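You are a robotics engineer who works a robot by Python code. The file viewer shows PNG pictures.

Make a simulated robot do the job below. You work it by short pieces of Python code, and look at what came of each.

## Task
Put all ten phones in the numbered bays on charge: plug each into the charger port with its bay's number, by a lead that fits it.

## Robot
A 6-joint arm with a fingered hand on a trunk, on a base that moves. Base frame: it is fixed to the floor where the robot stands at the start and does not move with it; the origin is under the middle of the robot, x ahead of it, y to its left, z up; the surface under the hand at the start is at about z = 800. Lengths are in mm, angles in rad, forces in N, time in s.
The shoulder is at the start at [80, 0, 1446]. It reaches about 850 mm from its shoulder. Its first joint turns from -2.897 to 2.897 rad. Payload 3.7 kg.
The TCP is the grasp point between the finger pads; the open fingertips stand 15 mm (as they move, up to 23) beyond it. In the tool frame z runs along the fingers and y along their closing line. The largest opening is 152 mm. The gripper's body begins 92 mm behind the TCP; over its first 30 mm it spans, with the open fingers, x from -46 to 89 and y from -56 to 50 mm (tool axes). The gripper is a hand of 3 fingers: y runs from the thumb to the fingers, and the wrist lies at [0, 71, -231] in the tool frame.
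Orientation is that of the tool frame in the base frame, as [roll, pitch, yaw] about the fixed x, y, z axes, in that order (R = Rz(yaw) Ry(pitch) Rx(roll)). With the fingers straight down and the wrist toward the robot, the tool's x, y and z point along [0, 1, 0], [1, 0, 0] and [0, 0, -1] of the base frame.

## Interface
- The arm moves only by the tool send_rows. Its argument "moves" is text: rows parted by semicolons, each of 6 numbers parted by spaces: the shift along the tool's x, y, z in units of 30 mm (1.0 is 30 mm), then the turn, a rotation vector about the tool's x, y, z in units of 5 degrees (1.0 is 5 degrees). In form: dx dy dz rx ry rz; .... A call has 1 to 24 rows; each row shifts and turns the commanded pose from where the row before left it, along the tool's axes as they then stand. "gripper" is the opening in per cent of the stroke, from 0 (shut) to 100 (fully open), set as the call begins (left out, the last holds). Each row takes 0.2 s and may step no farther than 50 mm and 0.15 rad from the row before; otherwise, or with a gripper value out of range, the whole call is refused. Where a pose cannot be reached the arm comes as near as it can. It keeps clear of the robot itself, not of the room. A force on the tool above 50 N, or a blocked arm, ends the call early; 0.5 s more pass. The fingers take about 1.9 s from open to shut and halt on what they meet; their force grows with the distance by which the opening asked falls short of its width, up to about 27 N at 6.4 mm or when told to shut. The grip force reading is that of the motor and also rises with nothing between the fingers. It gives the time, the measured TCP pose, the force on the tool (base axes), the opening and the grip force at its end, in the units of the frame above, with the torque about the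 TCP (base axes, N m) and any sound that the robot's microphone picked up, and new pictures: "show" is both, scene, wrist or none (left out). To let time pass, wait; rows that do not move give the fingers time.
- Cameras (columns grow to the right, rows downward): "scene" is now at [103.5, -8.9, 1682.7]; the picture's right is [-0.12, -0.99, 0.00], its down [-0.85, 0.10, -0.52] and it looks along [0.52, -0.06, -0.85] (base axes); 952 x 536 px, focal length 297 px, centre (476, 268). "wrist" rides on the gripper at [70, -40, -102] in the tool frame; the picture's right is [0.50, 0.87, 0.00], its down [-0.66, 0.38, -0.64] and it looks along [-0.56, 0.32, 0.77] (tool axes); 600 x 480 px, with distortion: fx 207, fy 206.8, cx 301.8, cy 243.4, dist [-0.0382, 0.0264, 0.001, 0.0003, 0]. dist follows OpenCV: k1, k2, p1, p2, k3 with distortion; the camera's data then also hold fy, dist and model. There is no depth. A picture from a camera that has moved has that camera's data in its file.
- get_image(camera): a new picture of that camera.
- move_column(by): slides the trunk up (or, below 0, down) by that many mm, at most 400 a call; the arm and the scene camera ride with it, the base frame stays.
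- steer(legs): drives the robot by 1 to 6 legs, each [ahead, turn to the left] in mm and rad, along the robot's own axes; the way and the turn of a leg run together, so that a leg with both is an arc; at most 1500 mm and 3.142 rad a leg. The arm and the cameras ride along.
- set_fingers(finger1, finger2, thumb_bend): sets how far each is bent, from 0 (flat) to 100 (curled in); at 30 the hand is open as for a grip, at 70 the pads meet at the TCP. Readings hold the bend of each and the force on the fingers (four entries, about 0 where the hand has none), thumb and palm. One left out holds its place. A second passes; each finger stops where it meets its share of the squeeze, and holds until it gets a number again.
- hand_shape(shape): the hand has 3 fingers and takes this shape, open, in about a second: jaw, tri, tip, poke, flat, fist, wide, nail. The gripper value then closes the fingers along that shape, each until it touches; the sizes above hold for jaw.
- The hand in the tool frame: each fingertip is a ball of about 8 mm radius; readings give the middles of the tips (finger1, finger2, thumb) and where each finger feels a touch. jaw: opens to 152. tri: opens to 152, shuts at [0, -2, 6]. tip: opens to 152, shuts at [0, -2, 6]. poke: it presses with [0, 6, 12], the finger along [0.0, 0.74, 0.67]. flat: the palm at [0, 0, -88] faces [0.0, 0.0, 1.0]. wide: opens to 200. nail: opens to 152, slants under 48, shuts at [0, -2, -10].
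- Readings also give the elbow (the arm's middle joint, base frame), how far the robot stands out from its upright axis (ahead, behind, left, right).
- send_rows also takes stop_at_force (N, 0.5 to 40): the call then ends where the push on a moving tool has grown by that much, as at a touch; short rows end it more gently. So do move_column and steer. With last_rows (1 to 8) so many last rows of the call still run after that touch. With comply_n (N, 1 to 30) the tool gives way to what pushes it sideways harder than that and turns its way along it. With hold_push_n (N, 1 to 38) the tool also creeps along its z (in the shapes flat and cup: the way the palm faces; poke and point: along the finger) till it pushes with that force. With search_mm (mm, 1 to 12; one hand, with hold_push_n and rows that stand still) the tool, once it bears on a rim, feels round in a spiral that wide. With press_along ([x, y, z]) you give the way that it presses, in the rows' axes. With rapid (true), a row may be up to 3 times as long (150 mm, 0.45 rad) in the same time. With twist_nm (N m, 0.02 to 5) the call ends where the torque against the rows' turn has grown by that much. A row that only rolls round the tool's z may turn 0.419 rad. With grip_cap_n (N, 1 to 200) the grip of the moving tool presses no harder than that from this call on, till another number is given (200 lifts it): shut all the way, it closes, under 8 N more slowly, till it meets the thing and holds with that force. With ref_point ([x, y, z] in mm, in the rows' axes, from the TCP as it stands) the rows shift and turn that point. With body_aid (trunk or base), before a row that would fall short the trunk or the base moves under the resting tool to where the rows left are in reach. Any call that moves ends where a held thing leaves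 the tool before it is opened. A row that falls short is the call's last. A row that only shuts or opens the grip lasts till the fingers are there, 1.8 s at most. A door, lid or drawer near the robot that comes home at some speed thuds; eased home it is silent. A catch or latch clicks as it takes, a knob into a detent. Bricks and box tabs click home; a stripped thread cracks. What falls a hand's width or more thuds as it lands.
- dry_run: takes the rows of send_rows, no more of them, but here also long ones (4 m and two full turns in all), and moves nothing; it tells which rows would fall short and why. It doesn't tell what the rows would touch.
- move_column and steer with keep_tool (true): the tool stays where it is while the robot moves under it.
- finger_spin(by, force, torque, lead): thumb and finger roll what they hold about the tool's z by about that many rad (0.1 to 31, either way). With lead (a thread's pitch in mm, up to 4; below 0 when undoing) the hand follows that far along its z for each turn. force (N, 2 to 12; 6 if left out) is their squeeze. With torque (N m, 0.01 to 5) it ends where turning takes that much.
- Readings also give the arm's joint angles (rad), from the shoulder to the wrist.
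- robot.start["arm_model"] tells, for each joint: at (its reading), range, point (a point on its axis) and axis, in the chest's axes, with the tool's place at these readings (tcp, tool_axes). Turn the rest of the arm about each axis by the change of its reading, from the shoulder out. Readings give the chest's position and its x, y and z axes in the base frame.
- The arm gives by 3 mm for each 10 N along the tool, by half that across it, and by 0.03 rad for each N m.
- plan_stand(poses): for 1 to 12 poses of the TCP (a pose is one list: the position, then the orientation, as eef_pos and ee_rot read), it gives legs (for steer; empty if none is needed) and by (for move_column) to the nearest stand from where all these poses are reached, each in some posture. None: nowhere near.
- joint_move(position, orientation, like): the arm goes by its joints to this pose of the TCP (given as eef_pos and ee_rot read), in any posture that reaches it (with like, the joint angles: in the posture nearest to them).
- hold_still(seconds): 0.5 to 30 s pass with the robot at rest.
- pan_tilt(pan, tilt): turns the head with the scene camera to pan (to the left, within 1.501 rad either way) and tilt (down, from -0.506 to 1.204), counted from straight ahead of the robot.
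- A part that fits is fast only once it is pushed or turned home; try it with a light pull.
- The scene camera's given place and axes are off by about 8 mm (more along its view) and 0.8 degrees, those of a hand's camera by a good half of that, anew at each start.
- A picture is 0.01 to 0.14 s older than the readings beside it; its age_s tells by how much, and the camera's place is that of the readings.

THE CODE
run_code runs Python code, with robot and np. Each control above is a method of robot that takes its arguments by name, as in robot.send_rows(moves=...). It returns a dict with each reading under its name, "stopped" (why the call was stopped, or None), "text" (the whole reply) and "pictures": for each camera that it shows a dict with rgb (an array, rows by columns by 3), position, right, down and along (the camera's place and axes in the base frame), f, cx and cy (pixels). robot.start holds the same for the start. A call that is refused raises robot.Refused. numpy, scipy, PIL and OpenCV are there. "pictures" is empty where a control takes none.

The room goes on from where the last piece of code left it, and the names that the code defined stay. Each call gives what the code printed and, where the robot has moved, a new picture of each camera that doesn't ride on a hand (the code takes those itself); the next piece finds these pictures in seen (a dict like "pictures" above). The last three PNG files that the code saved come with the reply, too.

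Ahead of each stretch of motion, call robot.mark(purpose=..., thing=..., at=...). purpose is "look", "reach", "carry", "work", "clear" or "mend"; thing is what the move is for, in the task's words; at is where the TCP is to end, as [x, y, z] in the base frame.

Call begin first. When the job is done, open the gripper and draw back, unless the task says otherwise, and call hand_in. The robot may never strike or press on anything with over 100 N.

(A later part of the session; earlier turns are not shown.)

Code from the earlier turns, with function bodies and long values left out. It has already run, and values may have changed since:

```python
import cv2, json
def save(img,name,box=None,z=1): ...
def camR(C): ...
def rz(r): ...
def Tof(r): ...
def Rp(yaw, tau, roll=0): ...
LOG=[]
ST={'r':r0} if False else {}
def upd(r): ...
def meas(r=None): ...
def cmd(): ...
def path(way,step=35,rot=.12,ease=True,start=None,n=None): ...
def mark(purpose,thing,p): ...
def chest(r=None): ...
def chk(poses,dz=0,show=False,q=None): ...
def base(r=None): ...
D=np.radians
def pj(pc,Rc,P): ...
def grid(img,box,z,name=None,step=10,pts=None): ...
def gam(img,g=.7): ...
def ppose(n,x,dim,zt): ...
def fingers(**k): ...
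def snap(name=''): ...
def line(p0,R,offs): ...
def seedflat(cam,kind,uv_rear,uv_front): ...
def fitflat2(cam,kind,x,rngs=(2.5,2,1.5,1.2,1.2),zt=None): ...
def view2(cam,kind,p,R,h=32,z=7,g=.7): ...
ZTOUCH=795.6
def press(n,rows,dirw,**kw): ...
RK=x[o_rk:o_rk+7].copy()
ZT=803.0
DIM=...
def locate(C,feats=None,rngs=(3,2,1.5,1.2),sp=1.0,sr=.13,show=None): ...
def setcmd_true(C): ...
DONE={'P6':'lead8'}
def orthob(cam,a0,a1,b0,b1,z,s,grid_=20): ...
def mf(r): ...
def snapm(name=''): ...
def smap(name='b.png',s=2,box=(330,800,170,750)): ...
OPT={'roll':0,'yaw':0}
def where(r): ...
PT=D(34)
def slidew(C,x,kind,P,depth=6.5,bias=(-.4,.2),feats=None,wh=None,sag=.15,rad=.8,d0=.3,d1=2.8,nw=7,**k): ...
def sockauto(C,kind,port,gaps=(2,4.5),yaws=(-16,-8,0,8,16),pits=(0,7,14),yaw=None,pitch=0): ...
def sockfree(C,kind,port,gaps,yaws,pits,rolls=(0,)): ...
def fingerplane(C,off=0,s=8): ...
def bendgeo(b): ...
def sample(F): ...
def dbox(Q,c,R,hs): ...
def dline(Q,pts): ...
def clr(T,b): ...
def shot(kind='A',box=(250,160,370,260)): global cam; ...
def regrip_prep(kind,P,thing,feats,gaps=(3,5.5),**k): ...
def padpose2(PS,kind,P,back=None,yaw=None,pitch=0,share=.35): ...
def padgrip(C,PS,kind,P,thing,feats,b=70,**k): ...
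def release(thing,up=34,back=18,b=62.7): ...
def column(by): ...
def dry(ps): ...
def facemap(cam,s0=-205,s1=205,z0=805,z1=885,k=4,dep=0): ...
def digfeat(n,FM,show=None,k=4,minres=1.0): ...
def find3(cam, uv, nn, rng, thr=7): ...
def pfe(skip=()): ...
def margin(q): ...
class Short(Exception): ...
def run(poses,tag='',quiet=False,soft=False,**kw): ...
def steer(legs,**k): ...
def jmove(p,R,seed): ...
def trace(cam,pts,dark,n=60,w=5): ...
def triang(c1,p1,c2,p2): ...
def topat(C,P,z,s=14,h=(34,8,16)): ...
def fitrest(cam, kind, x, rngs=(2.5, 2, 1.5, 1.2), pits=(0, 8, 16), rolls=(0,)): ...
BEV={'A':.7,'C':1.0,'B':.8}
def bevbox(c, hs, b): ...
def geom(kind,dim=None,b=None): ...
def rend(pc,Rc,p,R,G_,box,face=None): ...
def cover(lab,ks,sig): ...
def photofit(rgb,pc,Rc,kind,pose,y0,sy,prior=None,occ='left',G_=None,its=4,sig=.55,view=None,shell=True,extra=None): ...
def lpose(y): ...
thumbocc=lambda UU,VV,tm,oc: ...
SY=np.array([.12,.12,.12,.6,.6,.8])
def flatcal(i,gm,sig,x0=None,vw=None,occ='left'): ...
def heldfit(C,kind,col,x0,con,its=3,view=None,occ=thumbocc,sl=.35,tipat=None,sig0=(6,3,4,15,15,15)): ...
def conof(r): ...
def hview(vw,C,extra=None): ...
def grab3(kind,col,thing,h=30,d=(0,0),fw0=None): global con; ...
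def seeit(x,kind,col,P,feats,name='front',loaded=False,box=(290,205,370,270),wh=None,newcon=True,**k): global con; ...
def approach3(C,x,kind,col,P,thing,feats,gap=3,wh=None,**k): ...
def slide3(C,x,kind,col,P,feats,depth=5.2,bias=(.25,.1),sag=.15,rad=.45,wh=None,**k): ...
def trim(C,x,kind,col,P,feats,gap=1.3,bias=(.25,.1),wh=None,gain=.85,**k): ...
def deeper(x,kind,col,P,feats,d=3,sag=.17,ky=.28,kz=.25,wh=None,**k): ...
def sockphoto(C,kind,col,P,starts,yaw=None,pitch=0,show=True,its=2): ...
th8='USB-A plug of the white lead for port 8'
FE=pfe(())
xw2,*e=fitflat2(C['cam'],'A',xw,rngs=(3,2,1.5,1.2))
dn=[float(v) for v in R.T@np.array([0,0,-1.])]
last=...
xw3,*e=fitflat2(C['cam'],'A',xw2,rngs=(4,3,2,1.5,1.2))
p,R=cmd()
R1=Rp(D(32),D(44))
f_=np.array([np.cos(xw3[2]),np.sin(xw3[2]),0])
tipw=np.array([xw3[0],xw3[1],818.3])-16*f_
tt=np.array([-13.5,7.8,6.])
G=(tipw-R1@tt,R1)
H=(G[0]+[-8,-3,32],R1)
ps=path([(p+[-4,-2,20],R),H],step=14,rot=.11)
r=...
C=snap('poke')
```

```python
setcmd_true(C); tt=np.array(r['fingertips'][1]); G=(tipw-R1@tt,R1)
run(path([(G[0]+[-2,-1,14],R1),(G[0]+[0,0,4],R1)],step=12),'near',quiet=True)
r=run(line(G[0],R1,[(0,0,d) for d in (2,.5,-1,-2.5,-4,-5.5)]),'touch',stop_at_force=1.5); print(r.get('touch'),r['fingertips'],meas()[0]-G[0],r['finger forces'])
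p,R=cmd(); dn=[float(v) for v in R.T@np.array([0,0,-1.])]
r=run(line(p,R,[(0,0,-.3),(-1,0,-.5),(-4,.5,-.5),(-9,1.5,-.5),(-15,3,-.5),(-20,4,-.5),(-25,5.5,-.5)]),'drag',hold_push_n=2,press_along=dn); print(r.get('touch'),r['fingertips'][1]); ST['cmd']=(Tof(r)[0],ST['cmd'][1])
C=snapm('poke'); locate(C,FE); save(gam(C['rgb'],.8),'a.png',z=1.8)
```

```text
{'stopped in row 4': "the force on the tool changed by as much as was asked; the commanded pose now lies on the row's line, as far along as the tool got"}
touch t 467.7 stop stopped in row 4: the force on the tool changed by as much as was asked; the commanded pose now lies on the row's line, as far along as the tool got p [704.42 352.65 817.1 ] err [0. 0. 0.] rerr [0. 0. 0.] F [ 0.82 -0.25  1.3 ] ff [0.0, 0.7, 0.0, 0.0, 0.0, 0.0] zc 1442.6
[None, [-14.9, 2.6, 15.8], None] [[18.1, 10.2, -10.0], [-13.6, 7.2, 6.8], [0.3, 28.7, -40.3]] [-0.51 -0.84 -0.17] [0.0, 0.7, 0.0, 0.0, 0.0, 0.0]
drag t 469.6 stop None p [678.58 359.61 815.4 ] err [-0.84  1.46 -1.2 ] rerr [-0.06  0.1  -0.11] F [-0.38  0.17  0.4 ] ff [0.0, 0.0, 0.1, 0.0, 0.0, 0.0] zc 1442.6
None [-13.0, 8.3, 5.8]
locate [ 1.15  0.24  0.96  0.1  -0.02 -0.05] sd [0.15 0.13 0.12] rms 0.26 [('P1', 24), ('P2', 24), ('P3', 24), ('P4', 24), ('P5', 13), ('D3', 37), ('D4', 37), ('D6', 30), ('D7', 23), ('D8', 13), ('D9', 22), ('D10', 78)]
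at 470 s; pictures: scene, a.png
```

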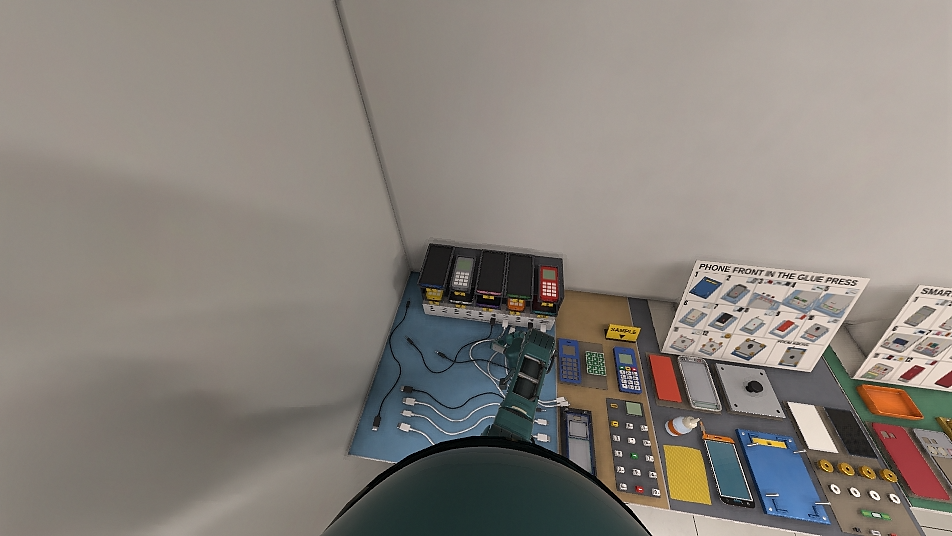

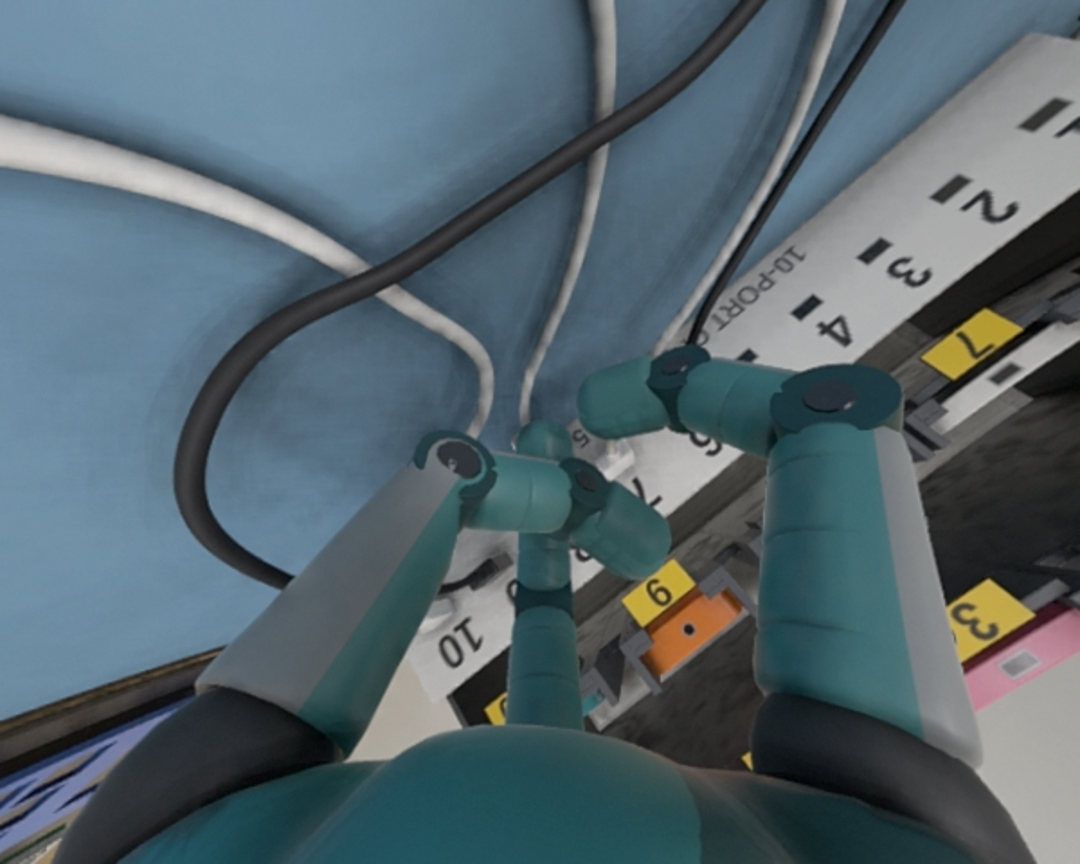

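```python
save(orthob(C['cam'],600,760,280,460,ZT+3,5),'a.png'); S=robot.get_image(camera='scene')['pictures']['scene']; save(grid(gam(S['rgb'],.8),(480,305,560,375),12),'b.png'); print(C['T'][0]+C['T'][1]@np.array(r['fingertips'][1]))
print([(l['t'],mf(l),l['finger forces'][:2]) for l in LOG[-3:]])
```

```text
[695.03 353.81 818.1 ]
[(466.5, array([ 0.27, -0.46,  0.6 ]), [0.1, 0.1]), (467.7, array([ 0.82, -0.25,  1.3 ]), [0.0, 0.7]), (469.6, array([-0.38,  0.17,  0.4 ]), [0.0, 0.0])]
at 470 s; pictures: a.png, b.png
```

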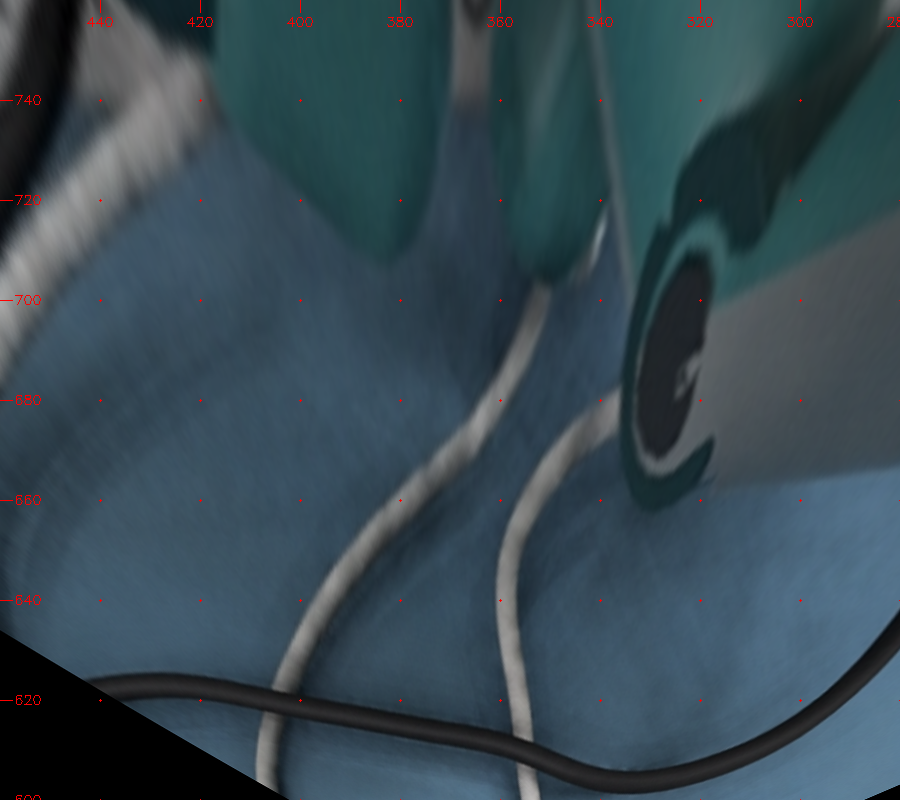

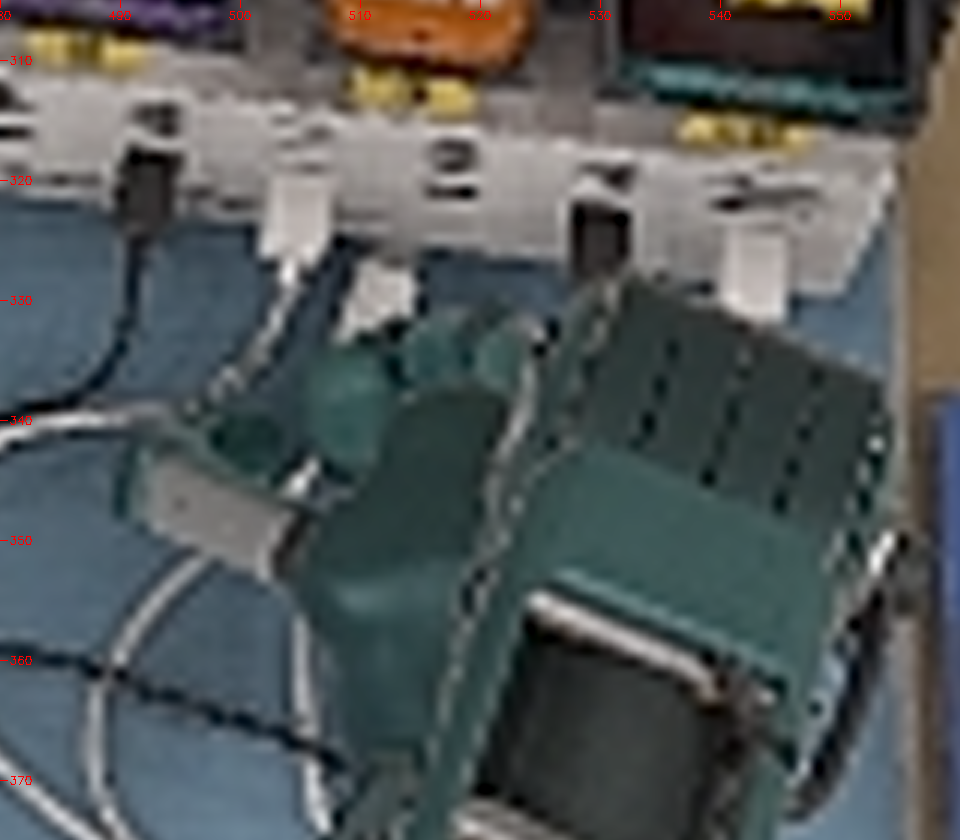

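```python
setcmd_true(C); p,R=cmd(); p=p+[1.5,-1.2,0]
r=run(line(p,R,[(0,0,d) for d in (-1,-2.5,-4,-5.5,-7,-8.5)]),'touch',stop_at_force=2); print(r.get('touch'),r['fingertips'][1],r['finger forces'][:3])
r=press(3.5,5,(0,0,-1)); ST['cmd']=(Tof(r)[0],ST['cmd'][1]); C=snapm('poke'); locate(C,FE); print(C['T'][0]+C['T'][1]@np.array(r['fingertips'][1]),r.get('touch')); save(orthob(C['cam'],600,760,280,460,ZT+3,5),'a.png')
```

```text
{'stopped in row 6': "the force on the tool changed by as much as was asked; the commanded pose now lies on the row's line, as far along as the tool got"}
touch t 471.3 stop stopped in row 6: the force on the tool changed by as much as was asked; the commanded pose now lies on the row's line, as far along as the tool got p [681.18 358.23 809.8 ] err [0. 0. 0.] rerr [0. 0. 0.] F [-0.19 -0.74  1.2 ] ff [0.1, 0.0, 0.0, 0.0, 0.0, 0.0] zc 1442.6
None [-14.3, 7.9, 5.7] [0.1, 0.0, 0.0]
press None {} p [680.75 357.68 809.8 ] F [ 0.32 -0.24  2.5 ] [0.0, 0.0]
locate [ 1.5   0.63  0.57  0.11 -0.01  0.06] sd [0.15 0.14 0.12] rms 0.26 [('P1', 15), ('P2', 24), ('P3', 24), ('P4', 24), ('P5', 10), ('D3', 37), ('D4', 37), ('D6', 37), ('D7', 26), ('D8', 18), ('D9', 8), ('D10', 78)]
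[697.86 351.26 811.51] None
at 473 s; pictures: scene, a.png
```

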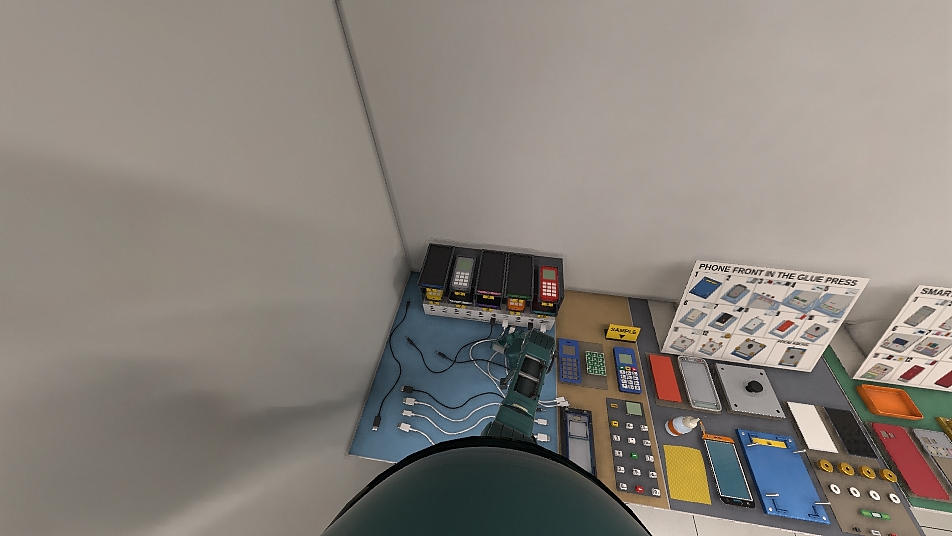

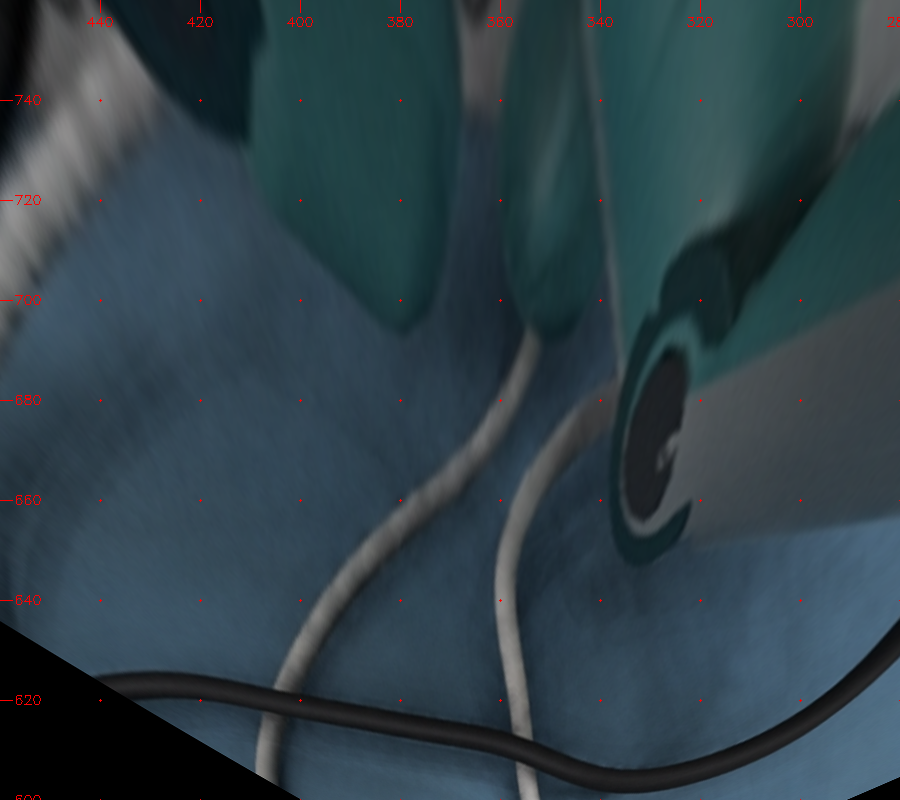

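```python
p,R=cmd(); r=run(line(p,R,[(-1,0,0),(-4,1,0),(-8,2.5,0),(-13,4,0),(-18,6,0),(-22,8,0)]),'drag',hold_push_n=3,press_along=dn); print(r.get('touch'),r['fingertips'][1]); ST['cmd']=(Tof(r)[0],ST['cmd'][1])
C=snapm('poke'); locate(C,FE); save(orthob(C['cam'],600,760,280,460,ZT+3,5),'a.png'); S=robot.get_image(camera='scene')['pictures']['scene']; save(grid(gam(S['rgb'],.8),(480,305,560,375),12),'b.png')
```

```text
drag t 474.1 stop None p [659.49 364.5  809.2 ] err [ 0.74 -1.17 -0.6 ] rerr [-0.13 -0.22 -0.11] F [ 1.39 -0.82  2.8 ] ff [0.0, 0.0, 0.0, 0.1, 0.0, 0.1] zc 1442.1
None [-16.1, 8.6, 6.9]
locate [1.24 0.96 0.1  0.12 0.   0.03] sd [0.16 0.15 0.14] rms 0.26 [('P1', 24), ('P2', 24), ('P3', 24), ('P4', 24), ('D3', 37), ('D4', 24), ('D6', 51), ('D8', 34), ('D10', 78)]
at 474 s; pictures: scene, a.png, b.png
```

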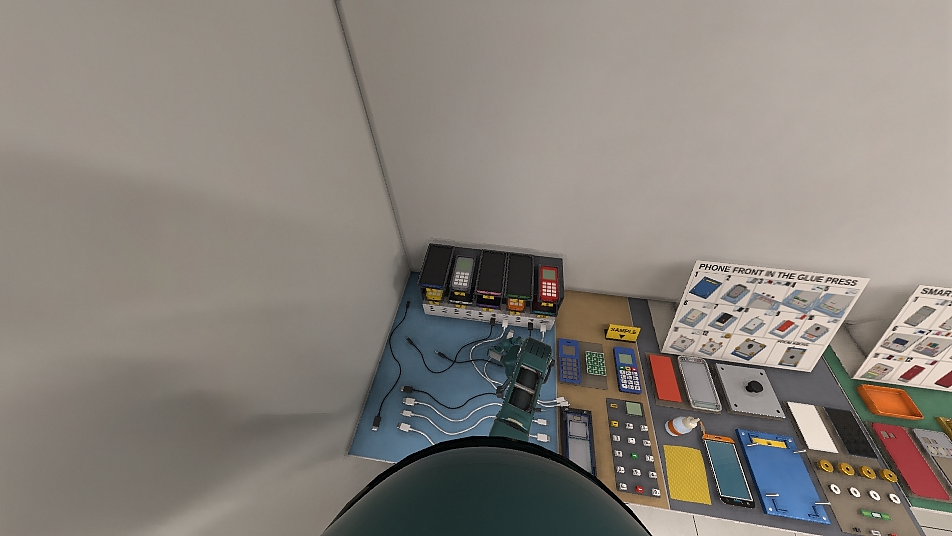

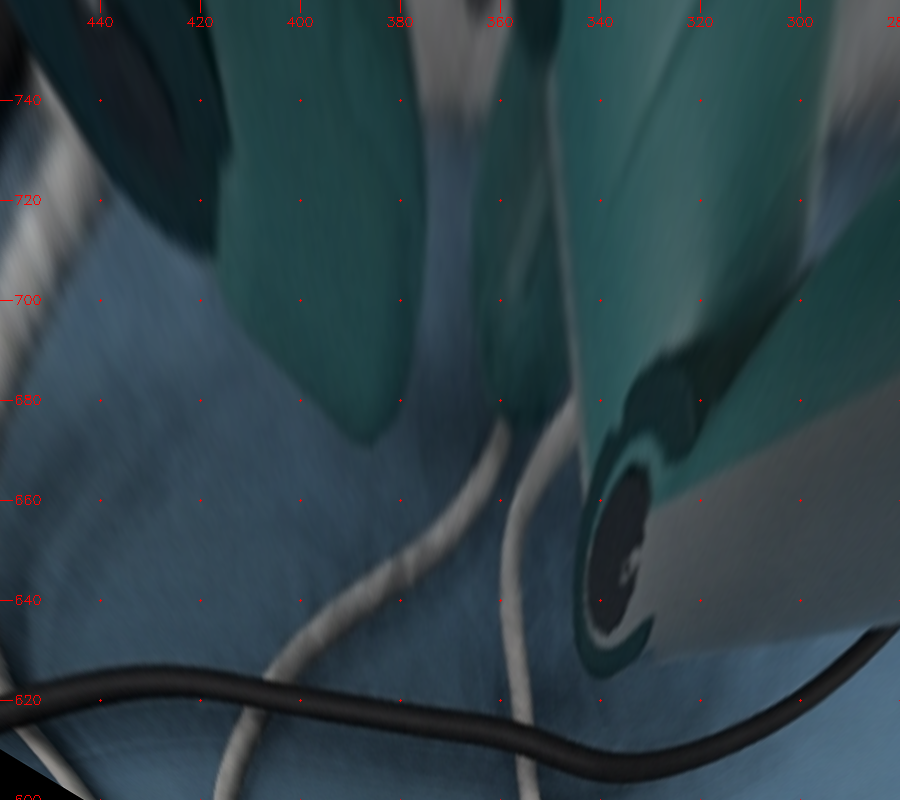

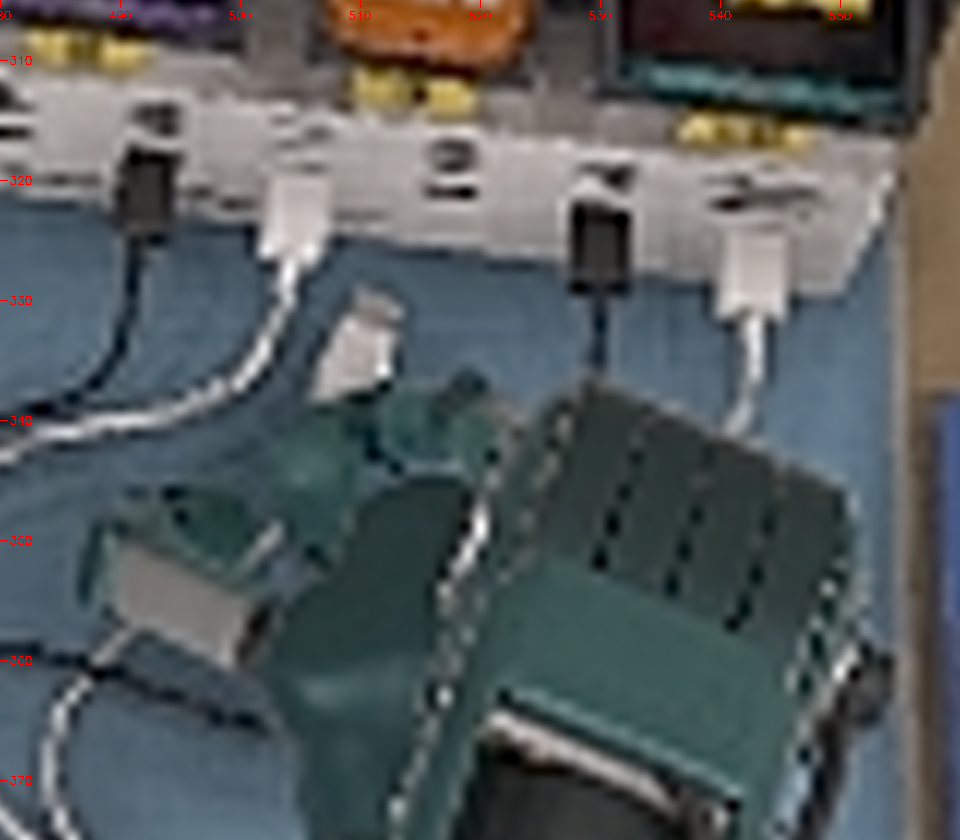

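```python
p,R=cmd(); mark('mend',th8,p+[-39,58,0]); r=run(line(p,R,[(-2,1.5,0),(-7,6,0),(-13,14,0),(-19,23,0),(-25,33,0),(-31,43,0),(-36,52,0),(-39,57,0)]),'drag',hold_push_n=3,press_along=dn); print(r['fingertips'][1]); ST['cmd']=(Tof(r)[0],ST['cmd'][1])
p,R=cmd(); H=(np.array([650,402,840.]),Rp(D(-40),PT)); ps=path([(p+[0,0,16],R),(p+[6,-4,32],Rp(D(20),D(42))),H],step=14,rot=.13); print(chk(ps)[:2])
run(ps[:2],'up',quiet=True); mark('reach',th8,[655,400,798]); r=run(ps[2:],'hover',gripper=17); fingers(thumb_bend=100)
C=snap('hover'); locate(C,FE); cam=C['cam']; save(np.hstack([grid(gam(C['rgb'],.7),(230,150,370,270),6),cv2.resize(gam(C['rgb'],.8),(900,720))]),'a.png'); save(orthob(cam,580,760,300,500,ZT+3,4),'b.png')
```

```text
drag t 476.1 stop None p [621.81 422.7  810.1 ] err [1.32 1.19 0.9 ] rerr [-0.22 -0.07 -0.06] F [-0.34 -1.26  3.3 ] ff [0.0, 0.0, 0.0, 0.1, 0.0, 0.0] zc 1442.1
[-15.9, 10.3, 7.2]
(np.float64(0.383), np.float64(0.0))
hover t 479.6 stop None p [651.1  402.21 839.5 ] err [ 1.1   0.21 -0.5 ] rerr [0.1  0.12 0.07] F [0.1 0.3 0.4] ff [0.1, 0.1, 0.0, 0.0, 0.0, 0.1] zc 1442.9
fingers None [69.0, 69.0, 94.0] [(22.3, -10.3), (20.1, -9.9), (-24.3, -35.2)] [0.1, 0.0, 0.0, 0.1, 0.0, 0.1]
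locate [-0.9  -0.18 -0.18  0.01 -0.01  0.05] sd [0.26 0.16 0.18] rms 0.29 [('P5', 24), ('D5', 47), ('D6', 51), ('D9', 52), ('D10', 72)]
at 481 s; pictures: scene, a.png, b.png
```

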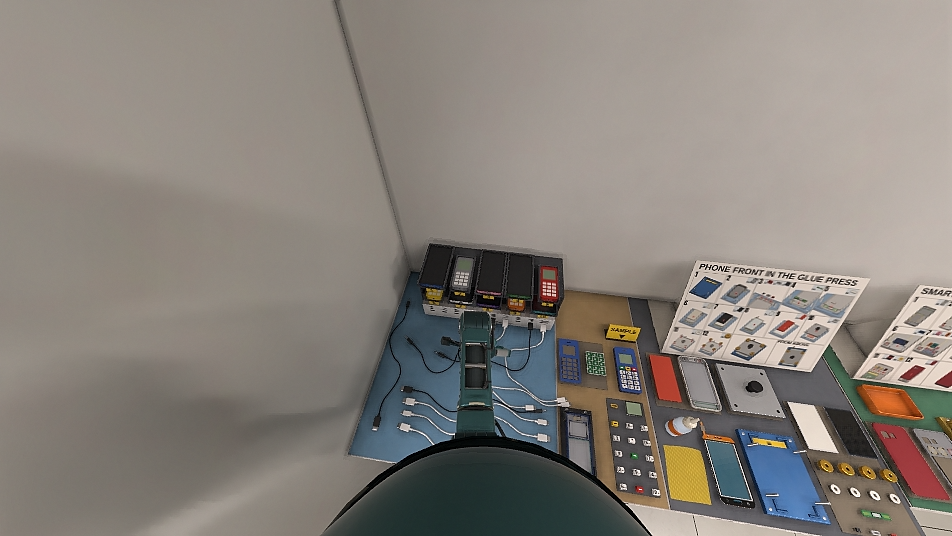

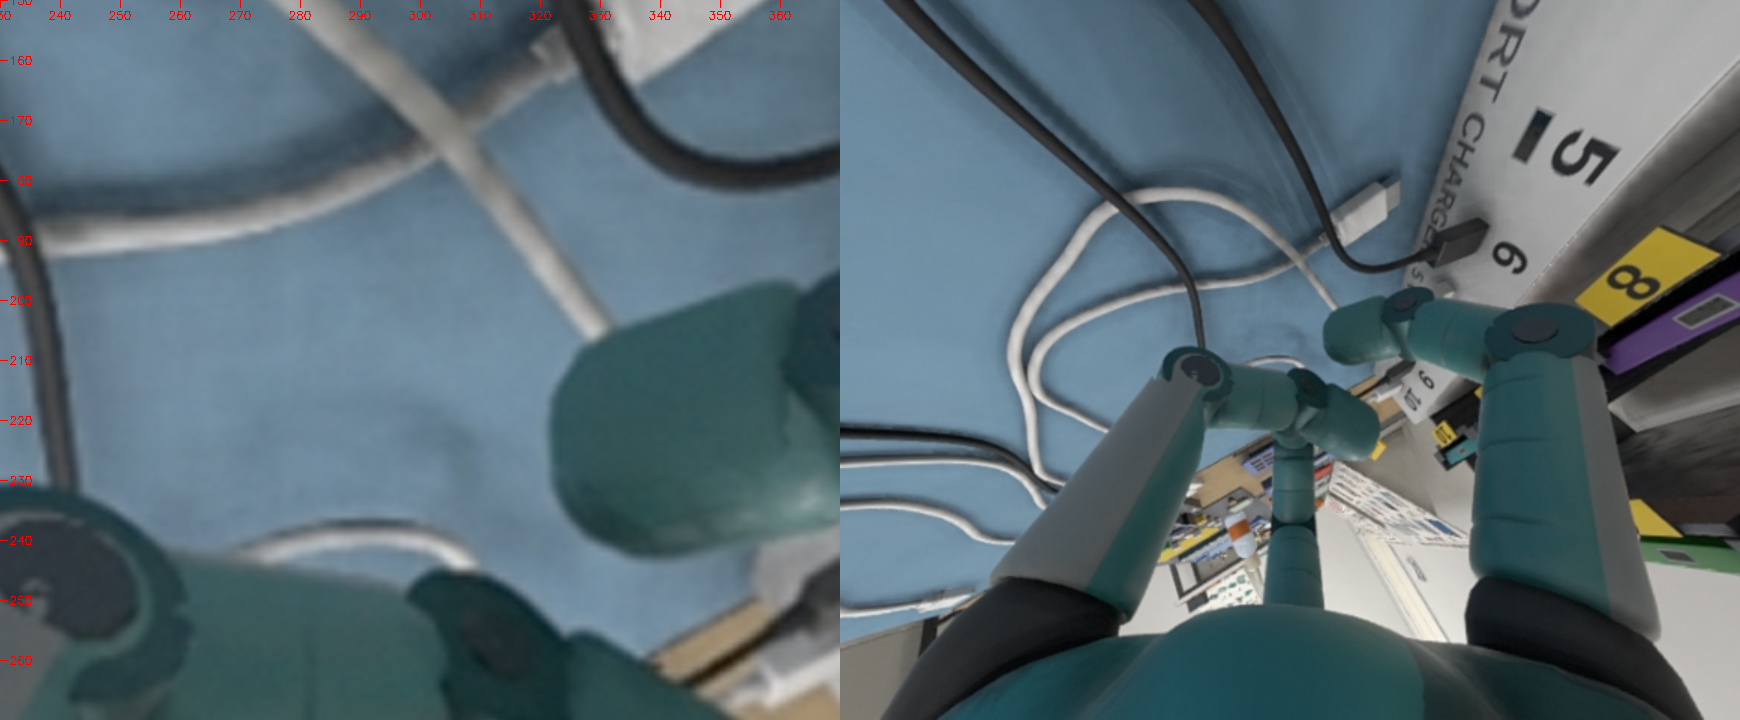

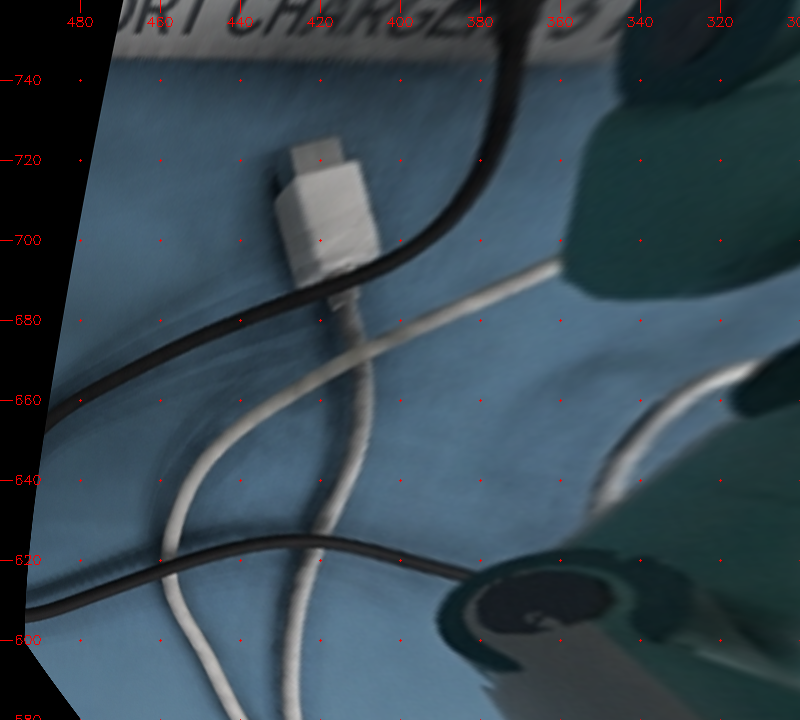

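```python
xw=seedflat(cam,'A',*[tuple(pj(cam['position'],camR(cam),np.array([q+(ZT+7,)]))[0]) for q in ((692,417.5),(716,421))]); xw,*e=fitflat2(cam,'A',xw,rngs=(5,4,3,2,1.5,1.2)); print(xw[:2],np.degrees(xw[2]),e)
save(view2(cam,'A',*ppose(0,xw,DIM['A'],ZT),h=40,z=9),'b.png')
setcmd_true(C); th4='USB-A plug of the white lead for port 4'; R1=Rp(D(-30),D(44)); f_=np.array([np.cos(xw[2]),np.sin(xw[2]),0]); tipw=np.array([xw[0],xw[1]+1,818.8])-11*f_; G=(tipw-R1@[13.5,7.8,6],R1); mark('mend',th4,G[0])
ps=path([(G[0]+[-8,3,30],R1)],step=14); print(G[0],chk(ps+[G,(G[0]+[-4,66,0],R1)])[:2]); r=fingers(finger1=66); r=run(ps,'hover'); print(r['fingertips'])
C=snap('poke'); locate(C,FE); save(gam(C['rgb'],.8),'a.png',z=1.6)
```

```text
[714.32 422.19] 14.724262750134837 [1.03, 163, 167]
[688.47 413.59 817.7 ] (np.float64(0.406), np.float64(0.0))
fingers None [72.0, 69.0, 100.0] [(7.4, -1.1), (20.1, -9.9), (-28.9, -41.6)] [0.1, 0.0, 0.0, 0.0, 0.0, 0.0]
hover t 483.5 stop None p [681.52 417.37 845.7 ] err [ 1.05  0.78 -2.  ] rerr [-0.13  0.23 -0.02] F [-0.45 -0.41  0.4 ] ff [0.0, 0.0, 0.0, 0.1, 0.0, 0.0] zc 1442.9
[[12.8, 7.7, 5.7], [-17.9, 9.2, -9.9], [-0.3, 29.3, -39.7]]
locate [ 0.68 -0.66  0.    0.05 -0.03  0.1 ] sd [0.2  0.11 0.13] rms 0.33 [('P4', 24), ('P5', 24), ('P8', 24), ('D4', 37), ('D5', 47), ('D6', 37), ('D8', 54), ('D9', 20)]
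at 483 s; pictures: scene, b.png, a.png
```

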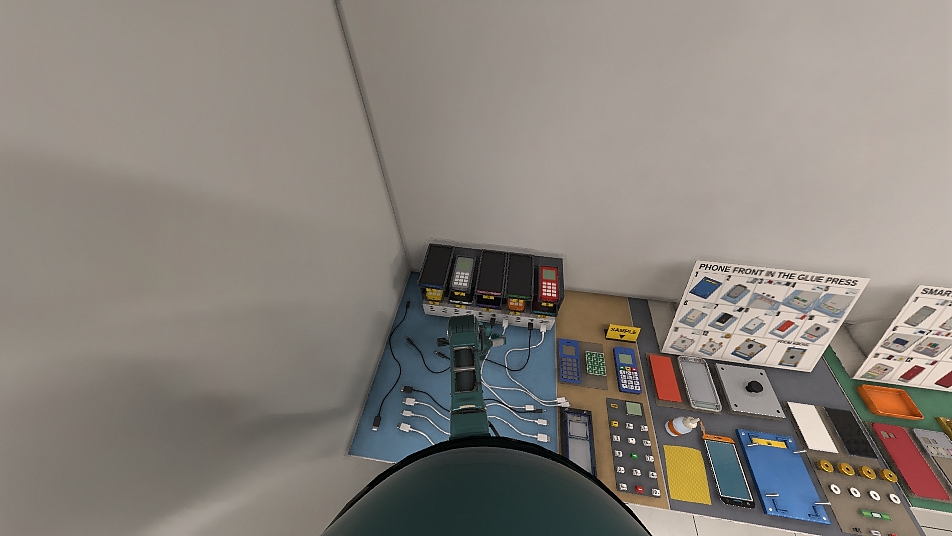

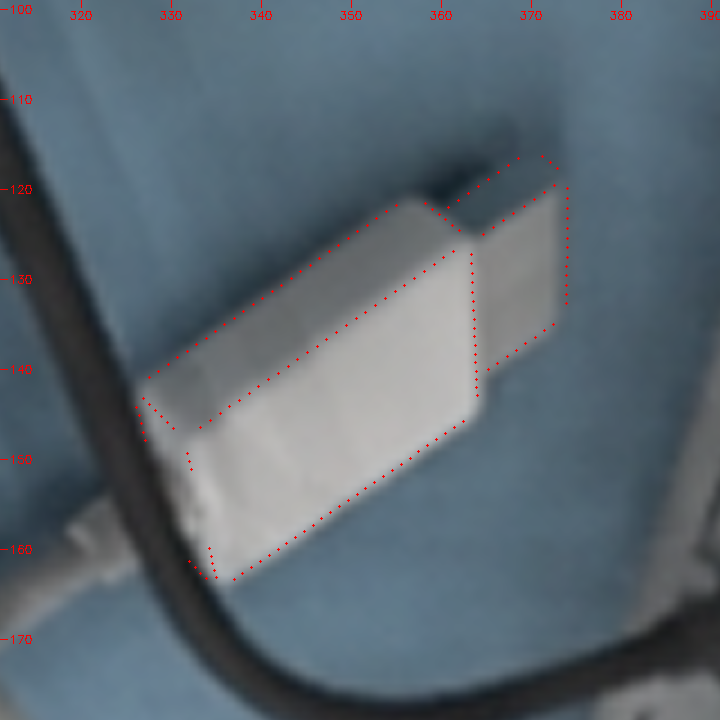

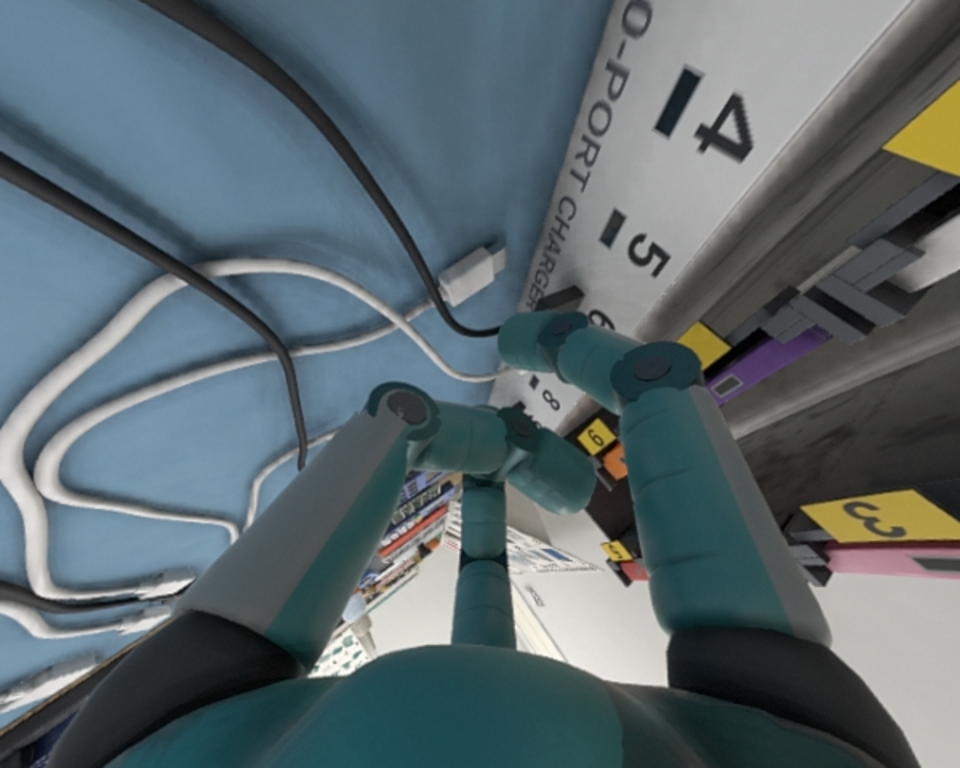

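```python
import inspect
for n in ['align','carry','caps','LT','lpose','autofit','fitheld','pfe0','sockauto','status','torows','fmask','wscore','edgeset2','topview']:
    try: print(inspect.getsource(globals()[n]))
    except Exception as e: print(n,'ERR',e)
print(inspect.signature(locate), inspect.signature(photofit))
print(OPT,DONE,G,th4,tipw,R1,ZTOUCH,RK,BEV,SY)
print(ST['r'].keys())
print(meas(),cmd(),base(),chest())
```

```text
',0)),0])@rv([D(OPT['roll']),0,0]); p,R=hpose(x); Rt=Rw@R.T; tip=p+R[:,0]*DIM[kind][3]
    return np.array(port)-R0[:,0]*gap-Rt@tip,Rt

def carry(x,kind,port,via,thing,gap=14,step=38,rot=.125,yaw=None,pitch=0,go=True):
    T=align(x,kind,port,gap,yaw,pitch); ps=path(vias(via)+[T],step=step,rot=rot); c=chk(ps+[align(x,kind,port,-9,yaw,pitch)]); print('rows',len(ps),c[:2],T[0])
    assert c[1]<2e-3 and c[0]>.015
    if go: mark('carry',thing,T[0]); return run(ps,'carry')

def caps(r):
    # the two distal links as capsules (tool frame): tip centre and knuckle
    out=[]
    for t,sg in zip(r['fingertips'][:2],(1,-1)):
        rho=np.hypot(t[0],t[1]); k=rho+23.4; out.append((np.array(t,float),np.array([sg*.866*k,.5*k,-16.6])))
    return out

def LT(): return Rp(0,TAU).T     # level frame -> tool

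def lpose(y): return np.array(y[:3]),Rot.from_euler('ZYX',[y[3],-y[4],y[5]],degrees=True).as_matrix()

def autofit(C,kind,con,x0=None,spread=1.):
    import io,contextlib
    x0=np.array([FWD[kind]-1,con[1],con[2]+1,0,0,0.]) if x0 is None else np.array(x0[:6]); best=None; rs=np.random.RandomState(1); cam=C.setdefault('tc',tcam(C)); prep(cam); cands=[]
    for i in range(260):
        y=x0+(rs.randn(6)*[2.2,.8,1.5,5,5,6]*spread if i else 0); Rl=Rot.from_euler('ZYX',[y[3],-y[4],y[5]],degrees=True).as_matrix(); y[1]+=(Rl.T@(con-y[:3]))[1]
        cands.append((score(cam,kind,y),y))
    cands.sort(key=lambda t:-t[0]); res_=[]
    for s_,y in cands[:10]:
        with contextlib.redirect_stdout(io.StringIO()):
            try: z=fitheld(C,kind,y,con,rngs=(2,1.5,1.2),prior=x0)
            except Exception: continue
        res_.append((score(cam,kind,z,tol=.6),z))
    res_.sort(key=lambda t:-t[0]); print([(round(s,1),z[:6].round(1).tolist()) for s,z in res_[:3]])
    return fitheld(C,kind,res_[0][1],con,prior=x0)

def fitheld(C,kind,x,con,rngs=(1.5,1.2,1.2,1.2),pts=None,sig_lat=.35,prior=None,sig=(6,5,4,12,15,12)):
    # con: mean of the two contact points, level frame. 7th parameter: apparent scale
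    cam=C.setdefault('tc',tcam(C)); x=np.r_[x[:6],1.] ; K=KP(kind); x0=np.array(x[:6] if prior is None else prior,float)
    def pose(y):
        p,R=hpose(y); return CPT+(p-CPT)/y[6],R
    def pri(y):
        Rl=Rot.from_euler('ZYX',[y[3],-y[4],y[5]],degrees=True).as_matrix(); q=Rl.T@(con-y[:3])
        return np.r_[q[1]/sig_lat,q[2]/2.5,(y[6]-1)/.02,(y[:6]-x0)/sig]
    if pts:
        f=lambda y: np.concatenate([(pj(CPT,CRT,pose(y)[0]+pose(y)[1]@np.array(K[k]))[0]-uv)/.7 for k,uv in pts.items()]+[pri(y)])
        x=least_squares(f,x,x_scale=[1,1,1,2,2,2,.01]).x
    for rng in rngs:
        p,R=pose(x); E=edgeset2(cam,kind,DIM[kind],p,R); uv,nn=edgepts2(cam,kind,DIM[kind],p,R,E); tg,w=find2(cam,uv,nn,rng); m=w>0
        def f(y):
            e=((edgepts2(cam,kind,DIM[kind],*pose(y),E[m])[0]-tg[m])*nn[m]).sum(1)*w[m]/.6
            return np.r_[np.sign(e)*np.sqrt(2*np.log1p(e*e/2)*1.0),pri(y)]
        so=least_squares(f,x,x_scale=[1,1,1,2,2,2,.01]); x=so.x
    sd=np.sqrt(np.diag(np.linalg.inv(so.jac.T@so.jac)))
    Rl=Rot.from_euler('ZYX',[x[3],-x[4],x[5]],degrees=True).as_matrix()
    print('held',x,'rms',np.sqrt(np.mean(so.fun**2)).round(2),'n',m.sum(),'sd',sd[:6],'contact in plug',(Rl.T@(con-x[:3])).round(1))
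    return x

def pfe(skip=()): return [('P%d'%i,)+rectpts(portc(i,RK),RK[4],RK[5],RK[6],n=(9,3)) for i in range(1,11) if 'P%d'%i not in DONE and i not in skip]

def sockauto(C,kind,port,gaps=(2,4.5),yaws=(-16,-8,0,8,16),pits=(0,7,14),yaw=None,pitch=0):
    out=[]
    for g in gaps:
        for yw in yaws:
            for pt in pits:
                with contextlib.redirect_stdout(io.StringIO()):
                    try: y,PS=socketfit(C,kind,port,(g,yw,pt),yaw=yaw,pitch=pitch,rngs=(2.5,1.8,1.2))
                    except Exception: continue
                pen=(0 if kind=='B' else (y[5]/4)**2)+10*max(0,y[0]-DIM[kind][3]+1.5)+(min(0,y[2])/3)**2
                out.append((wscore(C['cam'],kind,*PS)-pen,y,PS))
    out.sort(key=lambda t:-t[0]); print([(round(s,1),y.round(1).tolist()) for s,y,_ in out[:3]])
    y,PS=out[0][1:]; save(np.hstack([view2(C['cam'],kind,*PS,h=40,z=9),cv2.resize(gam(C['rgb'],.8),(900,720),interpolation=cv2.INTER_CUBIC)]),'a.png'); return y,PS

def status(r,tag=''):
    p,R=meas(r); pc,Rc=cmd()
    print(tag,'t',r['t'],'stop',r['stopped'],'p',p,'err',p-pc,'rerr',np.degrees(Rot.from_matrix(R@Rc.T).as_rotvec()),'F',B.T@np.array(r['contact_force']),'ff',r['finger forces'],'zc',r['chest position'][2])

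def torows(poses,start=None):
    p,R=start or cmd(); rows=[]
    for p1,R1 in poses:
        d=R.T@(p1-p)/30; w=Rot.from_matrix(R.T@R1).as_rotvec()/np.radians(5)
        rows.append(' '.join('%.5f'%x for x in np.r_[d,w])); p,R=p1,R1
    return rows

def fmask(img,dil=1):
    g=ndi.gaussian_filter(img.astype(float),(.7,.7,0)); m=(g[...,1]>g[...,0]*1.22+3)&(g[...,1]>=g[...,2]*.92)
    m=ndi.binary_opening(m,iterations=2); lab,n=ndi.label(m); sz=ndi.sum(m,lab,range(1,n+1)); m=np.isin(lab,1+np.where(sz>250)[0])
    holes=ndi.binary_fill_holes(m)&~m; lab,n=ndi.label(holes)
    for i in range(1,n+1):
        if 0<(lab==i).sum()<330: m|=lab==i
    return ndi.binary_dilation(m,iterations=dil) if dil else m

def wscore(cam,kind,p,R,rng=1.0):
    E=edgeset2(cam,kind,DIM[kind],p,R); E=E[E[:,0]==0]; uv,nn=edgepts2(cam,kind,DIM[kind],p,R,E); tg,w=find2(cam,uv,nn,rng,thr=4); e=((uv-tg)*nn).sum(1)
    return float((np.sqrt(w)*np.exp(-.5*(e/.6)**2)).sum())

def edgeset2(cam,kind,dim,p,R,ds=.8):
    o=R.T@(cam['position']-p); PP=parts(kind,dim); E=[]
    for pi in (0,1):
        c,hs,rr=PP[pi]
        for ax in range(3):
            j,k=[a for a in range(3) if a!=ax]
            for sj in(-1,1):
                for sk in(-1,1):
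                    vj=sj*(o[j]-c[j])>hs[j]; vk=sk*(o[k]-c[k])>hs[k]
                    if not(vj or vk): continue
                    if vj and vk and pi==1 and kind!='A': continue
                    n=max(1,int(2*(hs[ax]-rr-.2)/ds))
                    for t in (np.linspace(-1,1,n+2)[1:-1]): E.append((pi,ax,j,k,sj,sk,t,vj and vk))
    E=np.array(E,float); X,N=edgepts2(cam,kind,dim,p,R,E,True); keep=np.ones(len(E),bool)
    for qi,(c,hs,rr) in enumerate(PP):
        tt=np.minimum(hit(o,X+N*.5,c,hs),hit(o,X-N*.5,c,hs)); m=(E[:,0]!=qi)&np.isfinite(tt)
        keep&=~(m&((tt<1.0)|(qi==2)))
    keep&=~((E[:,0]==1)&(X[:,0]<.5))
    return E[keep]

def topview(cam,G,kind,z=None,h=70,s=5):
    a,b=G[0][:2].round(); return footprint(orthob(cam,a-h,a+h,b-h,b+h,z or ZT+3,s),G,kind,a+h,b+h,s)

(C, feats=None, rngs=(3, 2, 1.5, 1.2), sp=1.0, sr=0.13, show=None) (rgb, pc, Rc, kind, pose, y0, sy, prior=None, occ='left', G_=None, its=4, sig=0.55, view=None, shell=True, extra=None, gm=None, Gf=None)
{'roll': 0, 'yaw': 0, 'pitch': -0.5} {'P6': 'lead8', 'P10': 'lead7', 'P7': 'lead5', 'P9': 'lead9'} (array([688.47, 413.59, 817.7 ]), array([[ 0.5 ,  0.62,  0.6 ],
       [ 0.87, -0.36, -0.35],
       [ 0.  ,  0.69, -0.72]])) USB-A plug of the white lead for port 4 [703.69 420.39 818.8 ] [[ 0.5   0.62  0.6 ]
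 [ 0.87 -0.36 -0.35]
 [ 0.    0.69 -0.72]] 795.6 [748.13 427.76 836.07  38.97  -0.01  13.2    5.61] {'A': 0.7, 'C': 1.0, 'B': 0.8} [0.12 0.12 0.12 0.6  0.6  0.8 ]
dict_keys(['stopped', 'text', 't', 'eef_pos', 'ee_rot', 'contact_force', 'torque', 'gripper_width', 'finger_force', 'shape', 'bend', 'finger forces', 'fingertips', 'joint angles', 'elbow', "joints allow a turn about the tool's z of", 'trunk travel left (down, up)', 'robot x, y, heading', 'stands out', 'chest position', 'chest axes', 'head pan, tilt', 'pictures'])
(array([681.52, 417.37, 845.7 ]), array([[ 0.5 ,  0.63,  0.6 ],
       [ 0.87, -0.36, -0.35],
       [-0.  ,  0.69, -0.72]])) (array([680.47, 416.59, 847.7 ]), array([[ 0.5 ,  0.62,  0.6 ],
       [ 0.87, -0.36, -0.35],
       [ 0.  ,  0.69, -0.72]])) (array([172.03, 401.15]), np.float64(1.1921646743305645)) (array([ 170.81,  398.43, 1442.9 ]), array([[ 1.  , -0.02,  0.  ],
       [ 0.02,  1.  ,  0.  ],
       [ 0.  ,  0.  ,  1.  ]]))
at 483 s; pictures: none, as the robot has not moved
```

```python
S=smap(); save(S['rgb'],'c.png',z=1.5)
C0=snap('now'); save(gam(C0['rgb'],.75),'a.png',z=2)
```

```text
at 483 s; pictures: b.png, c.png, a.png
```

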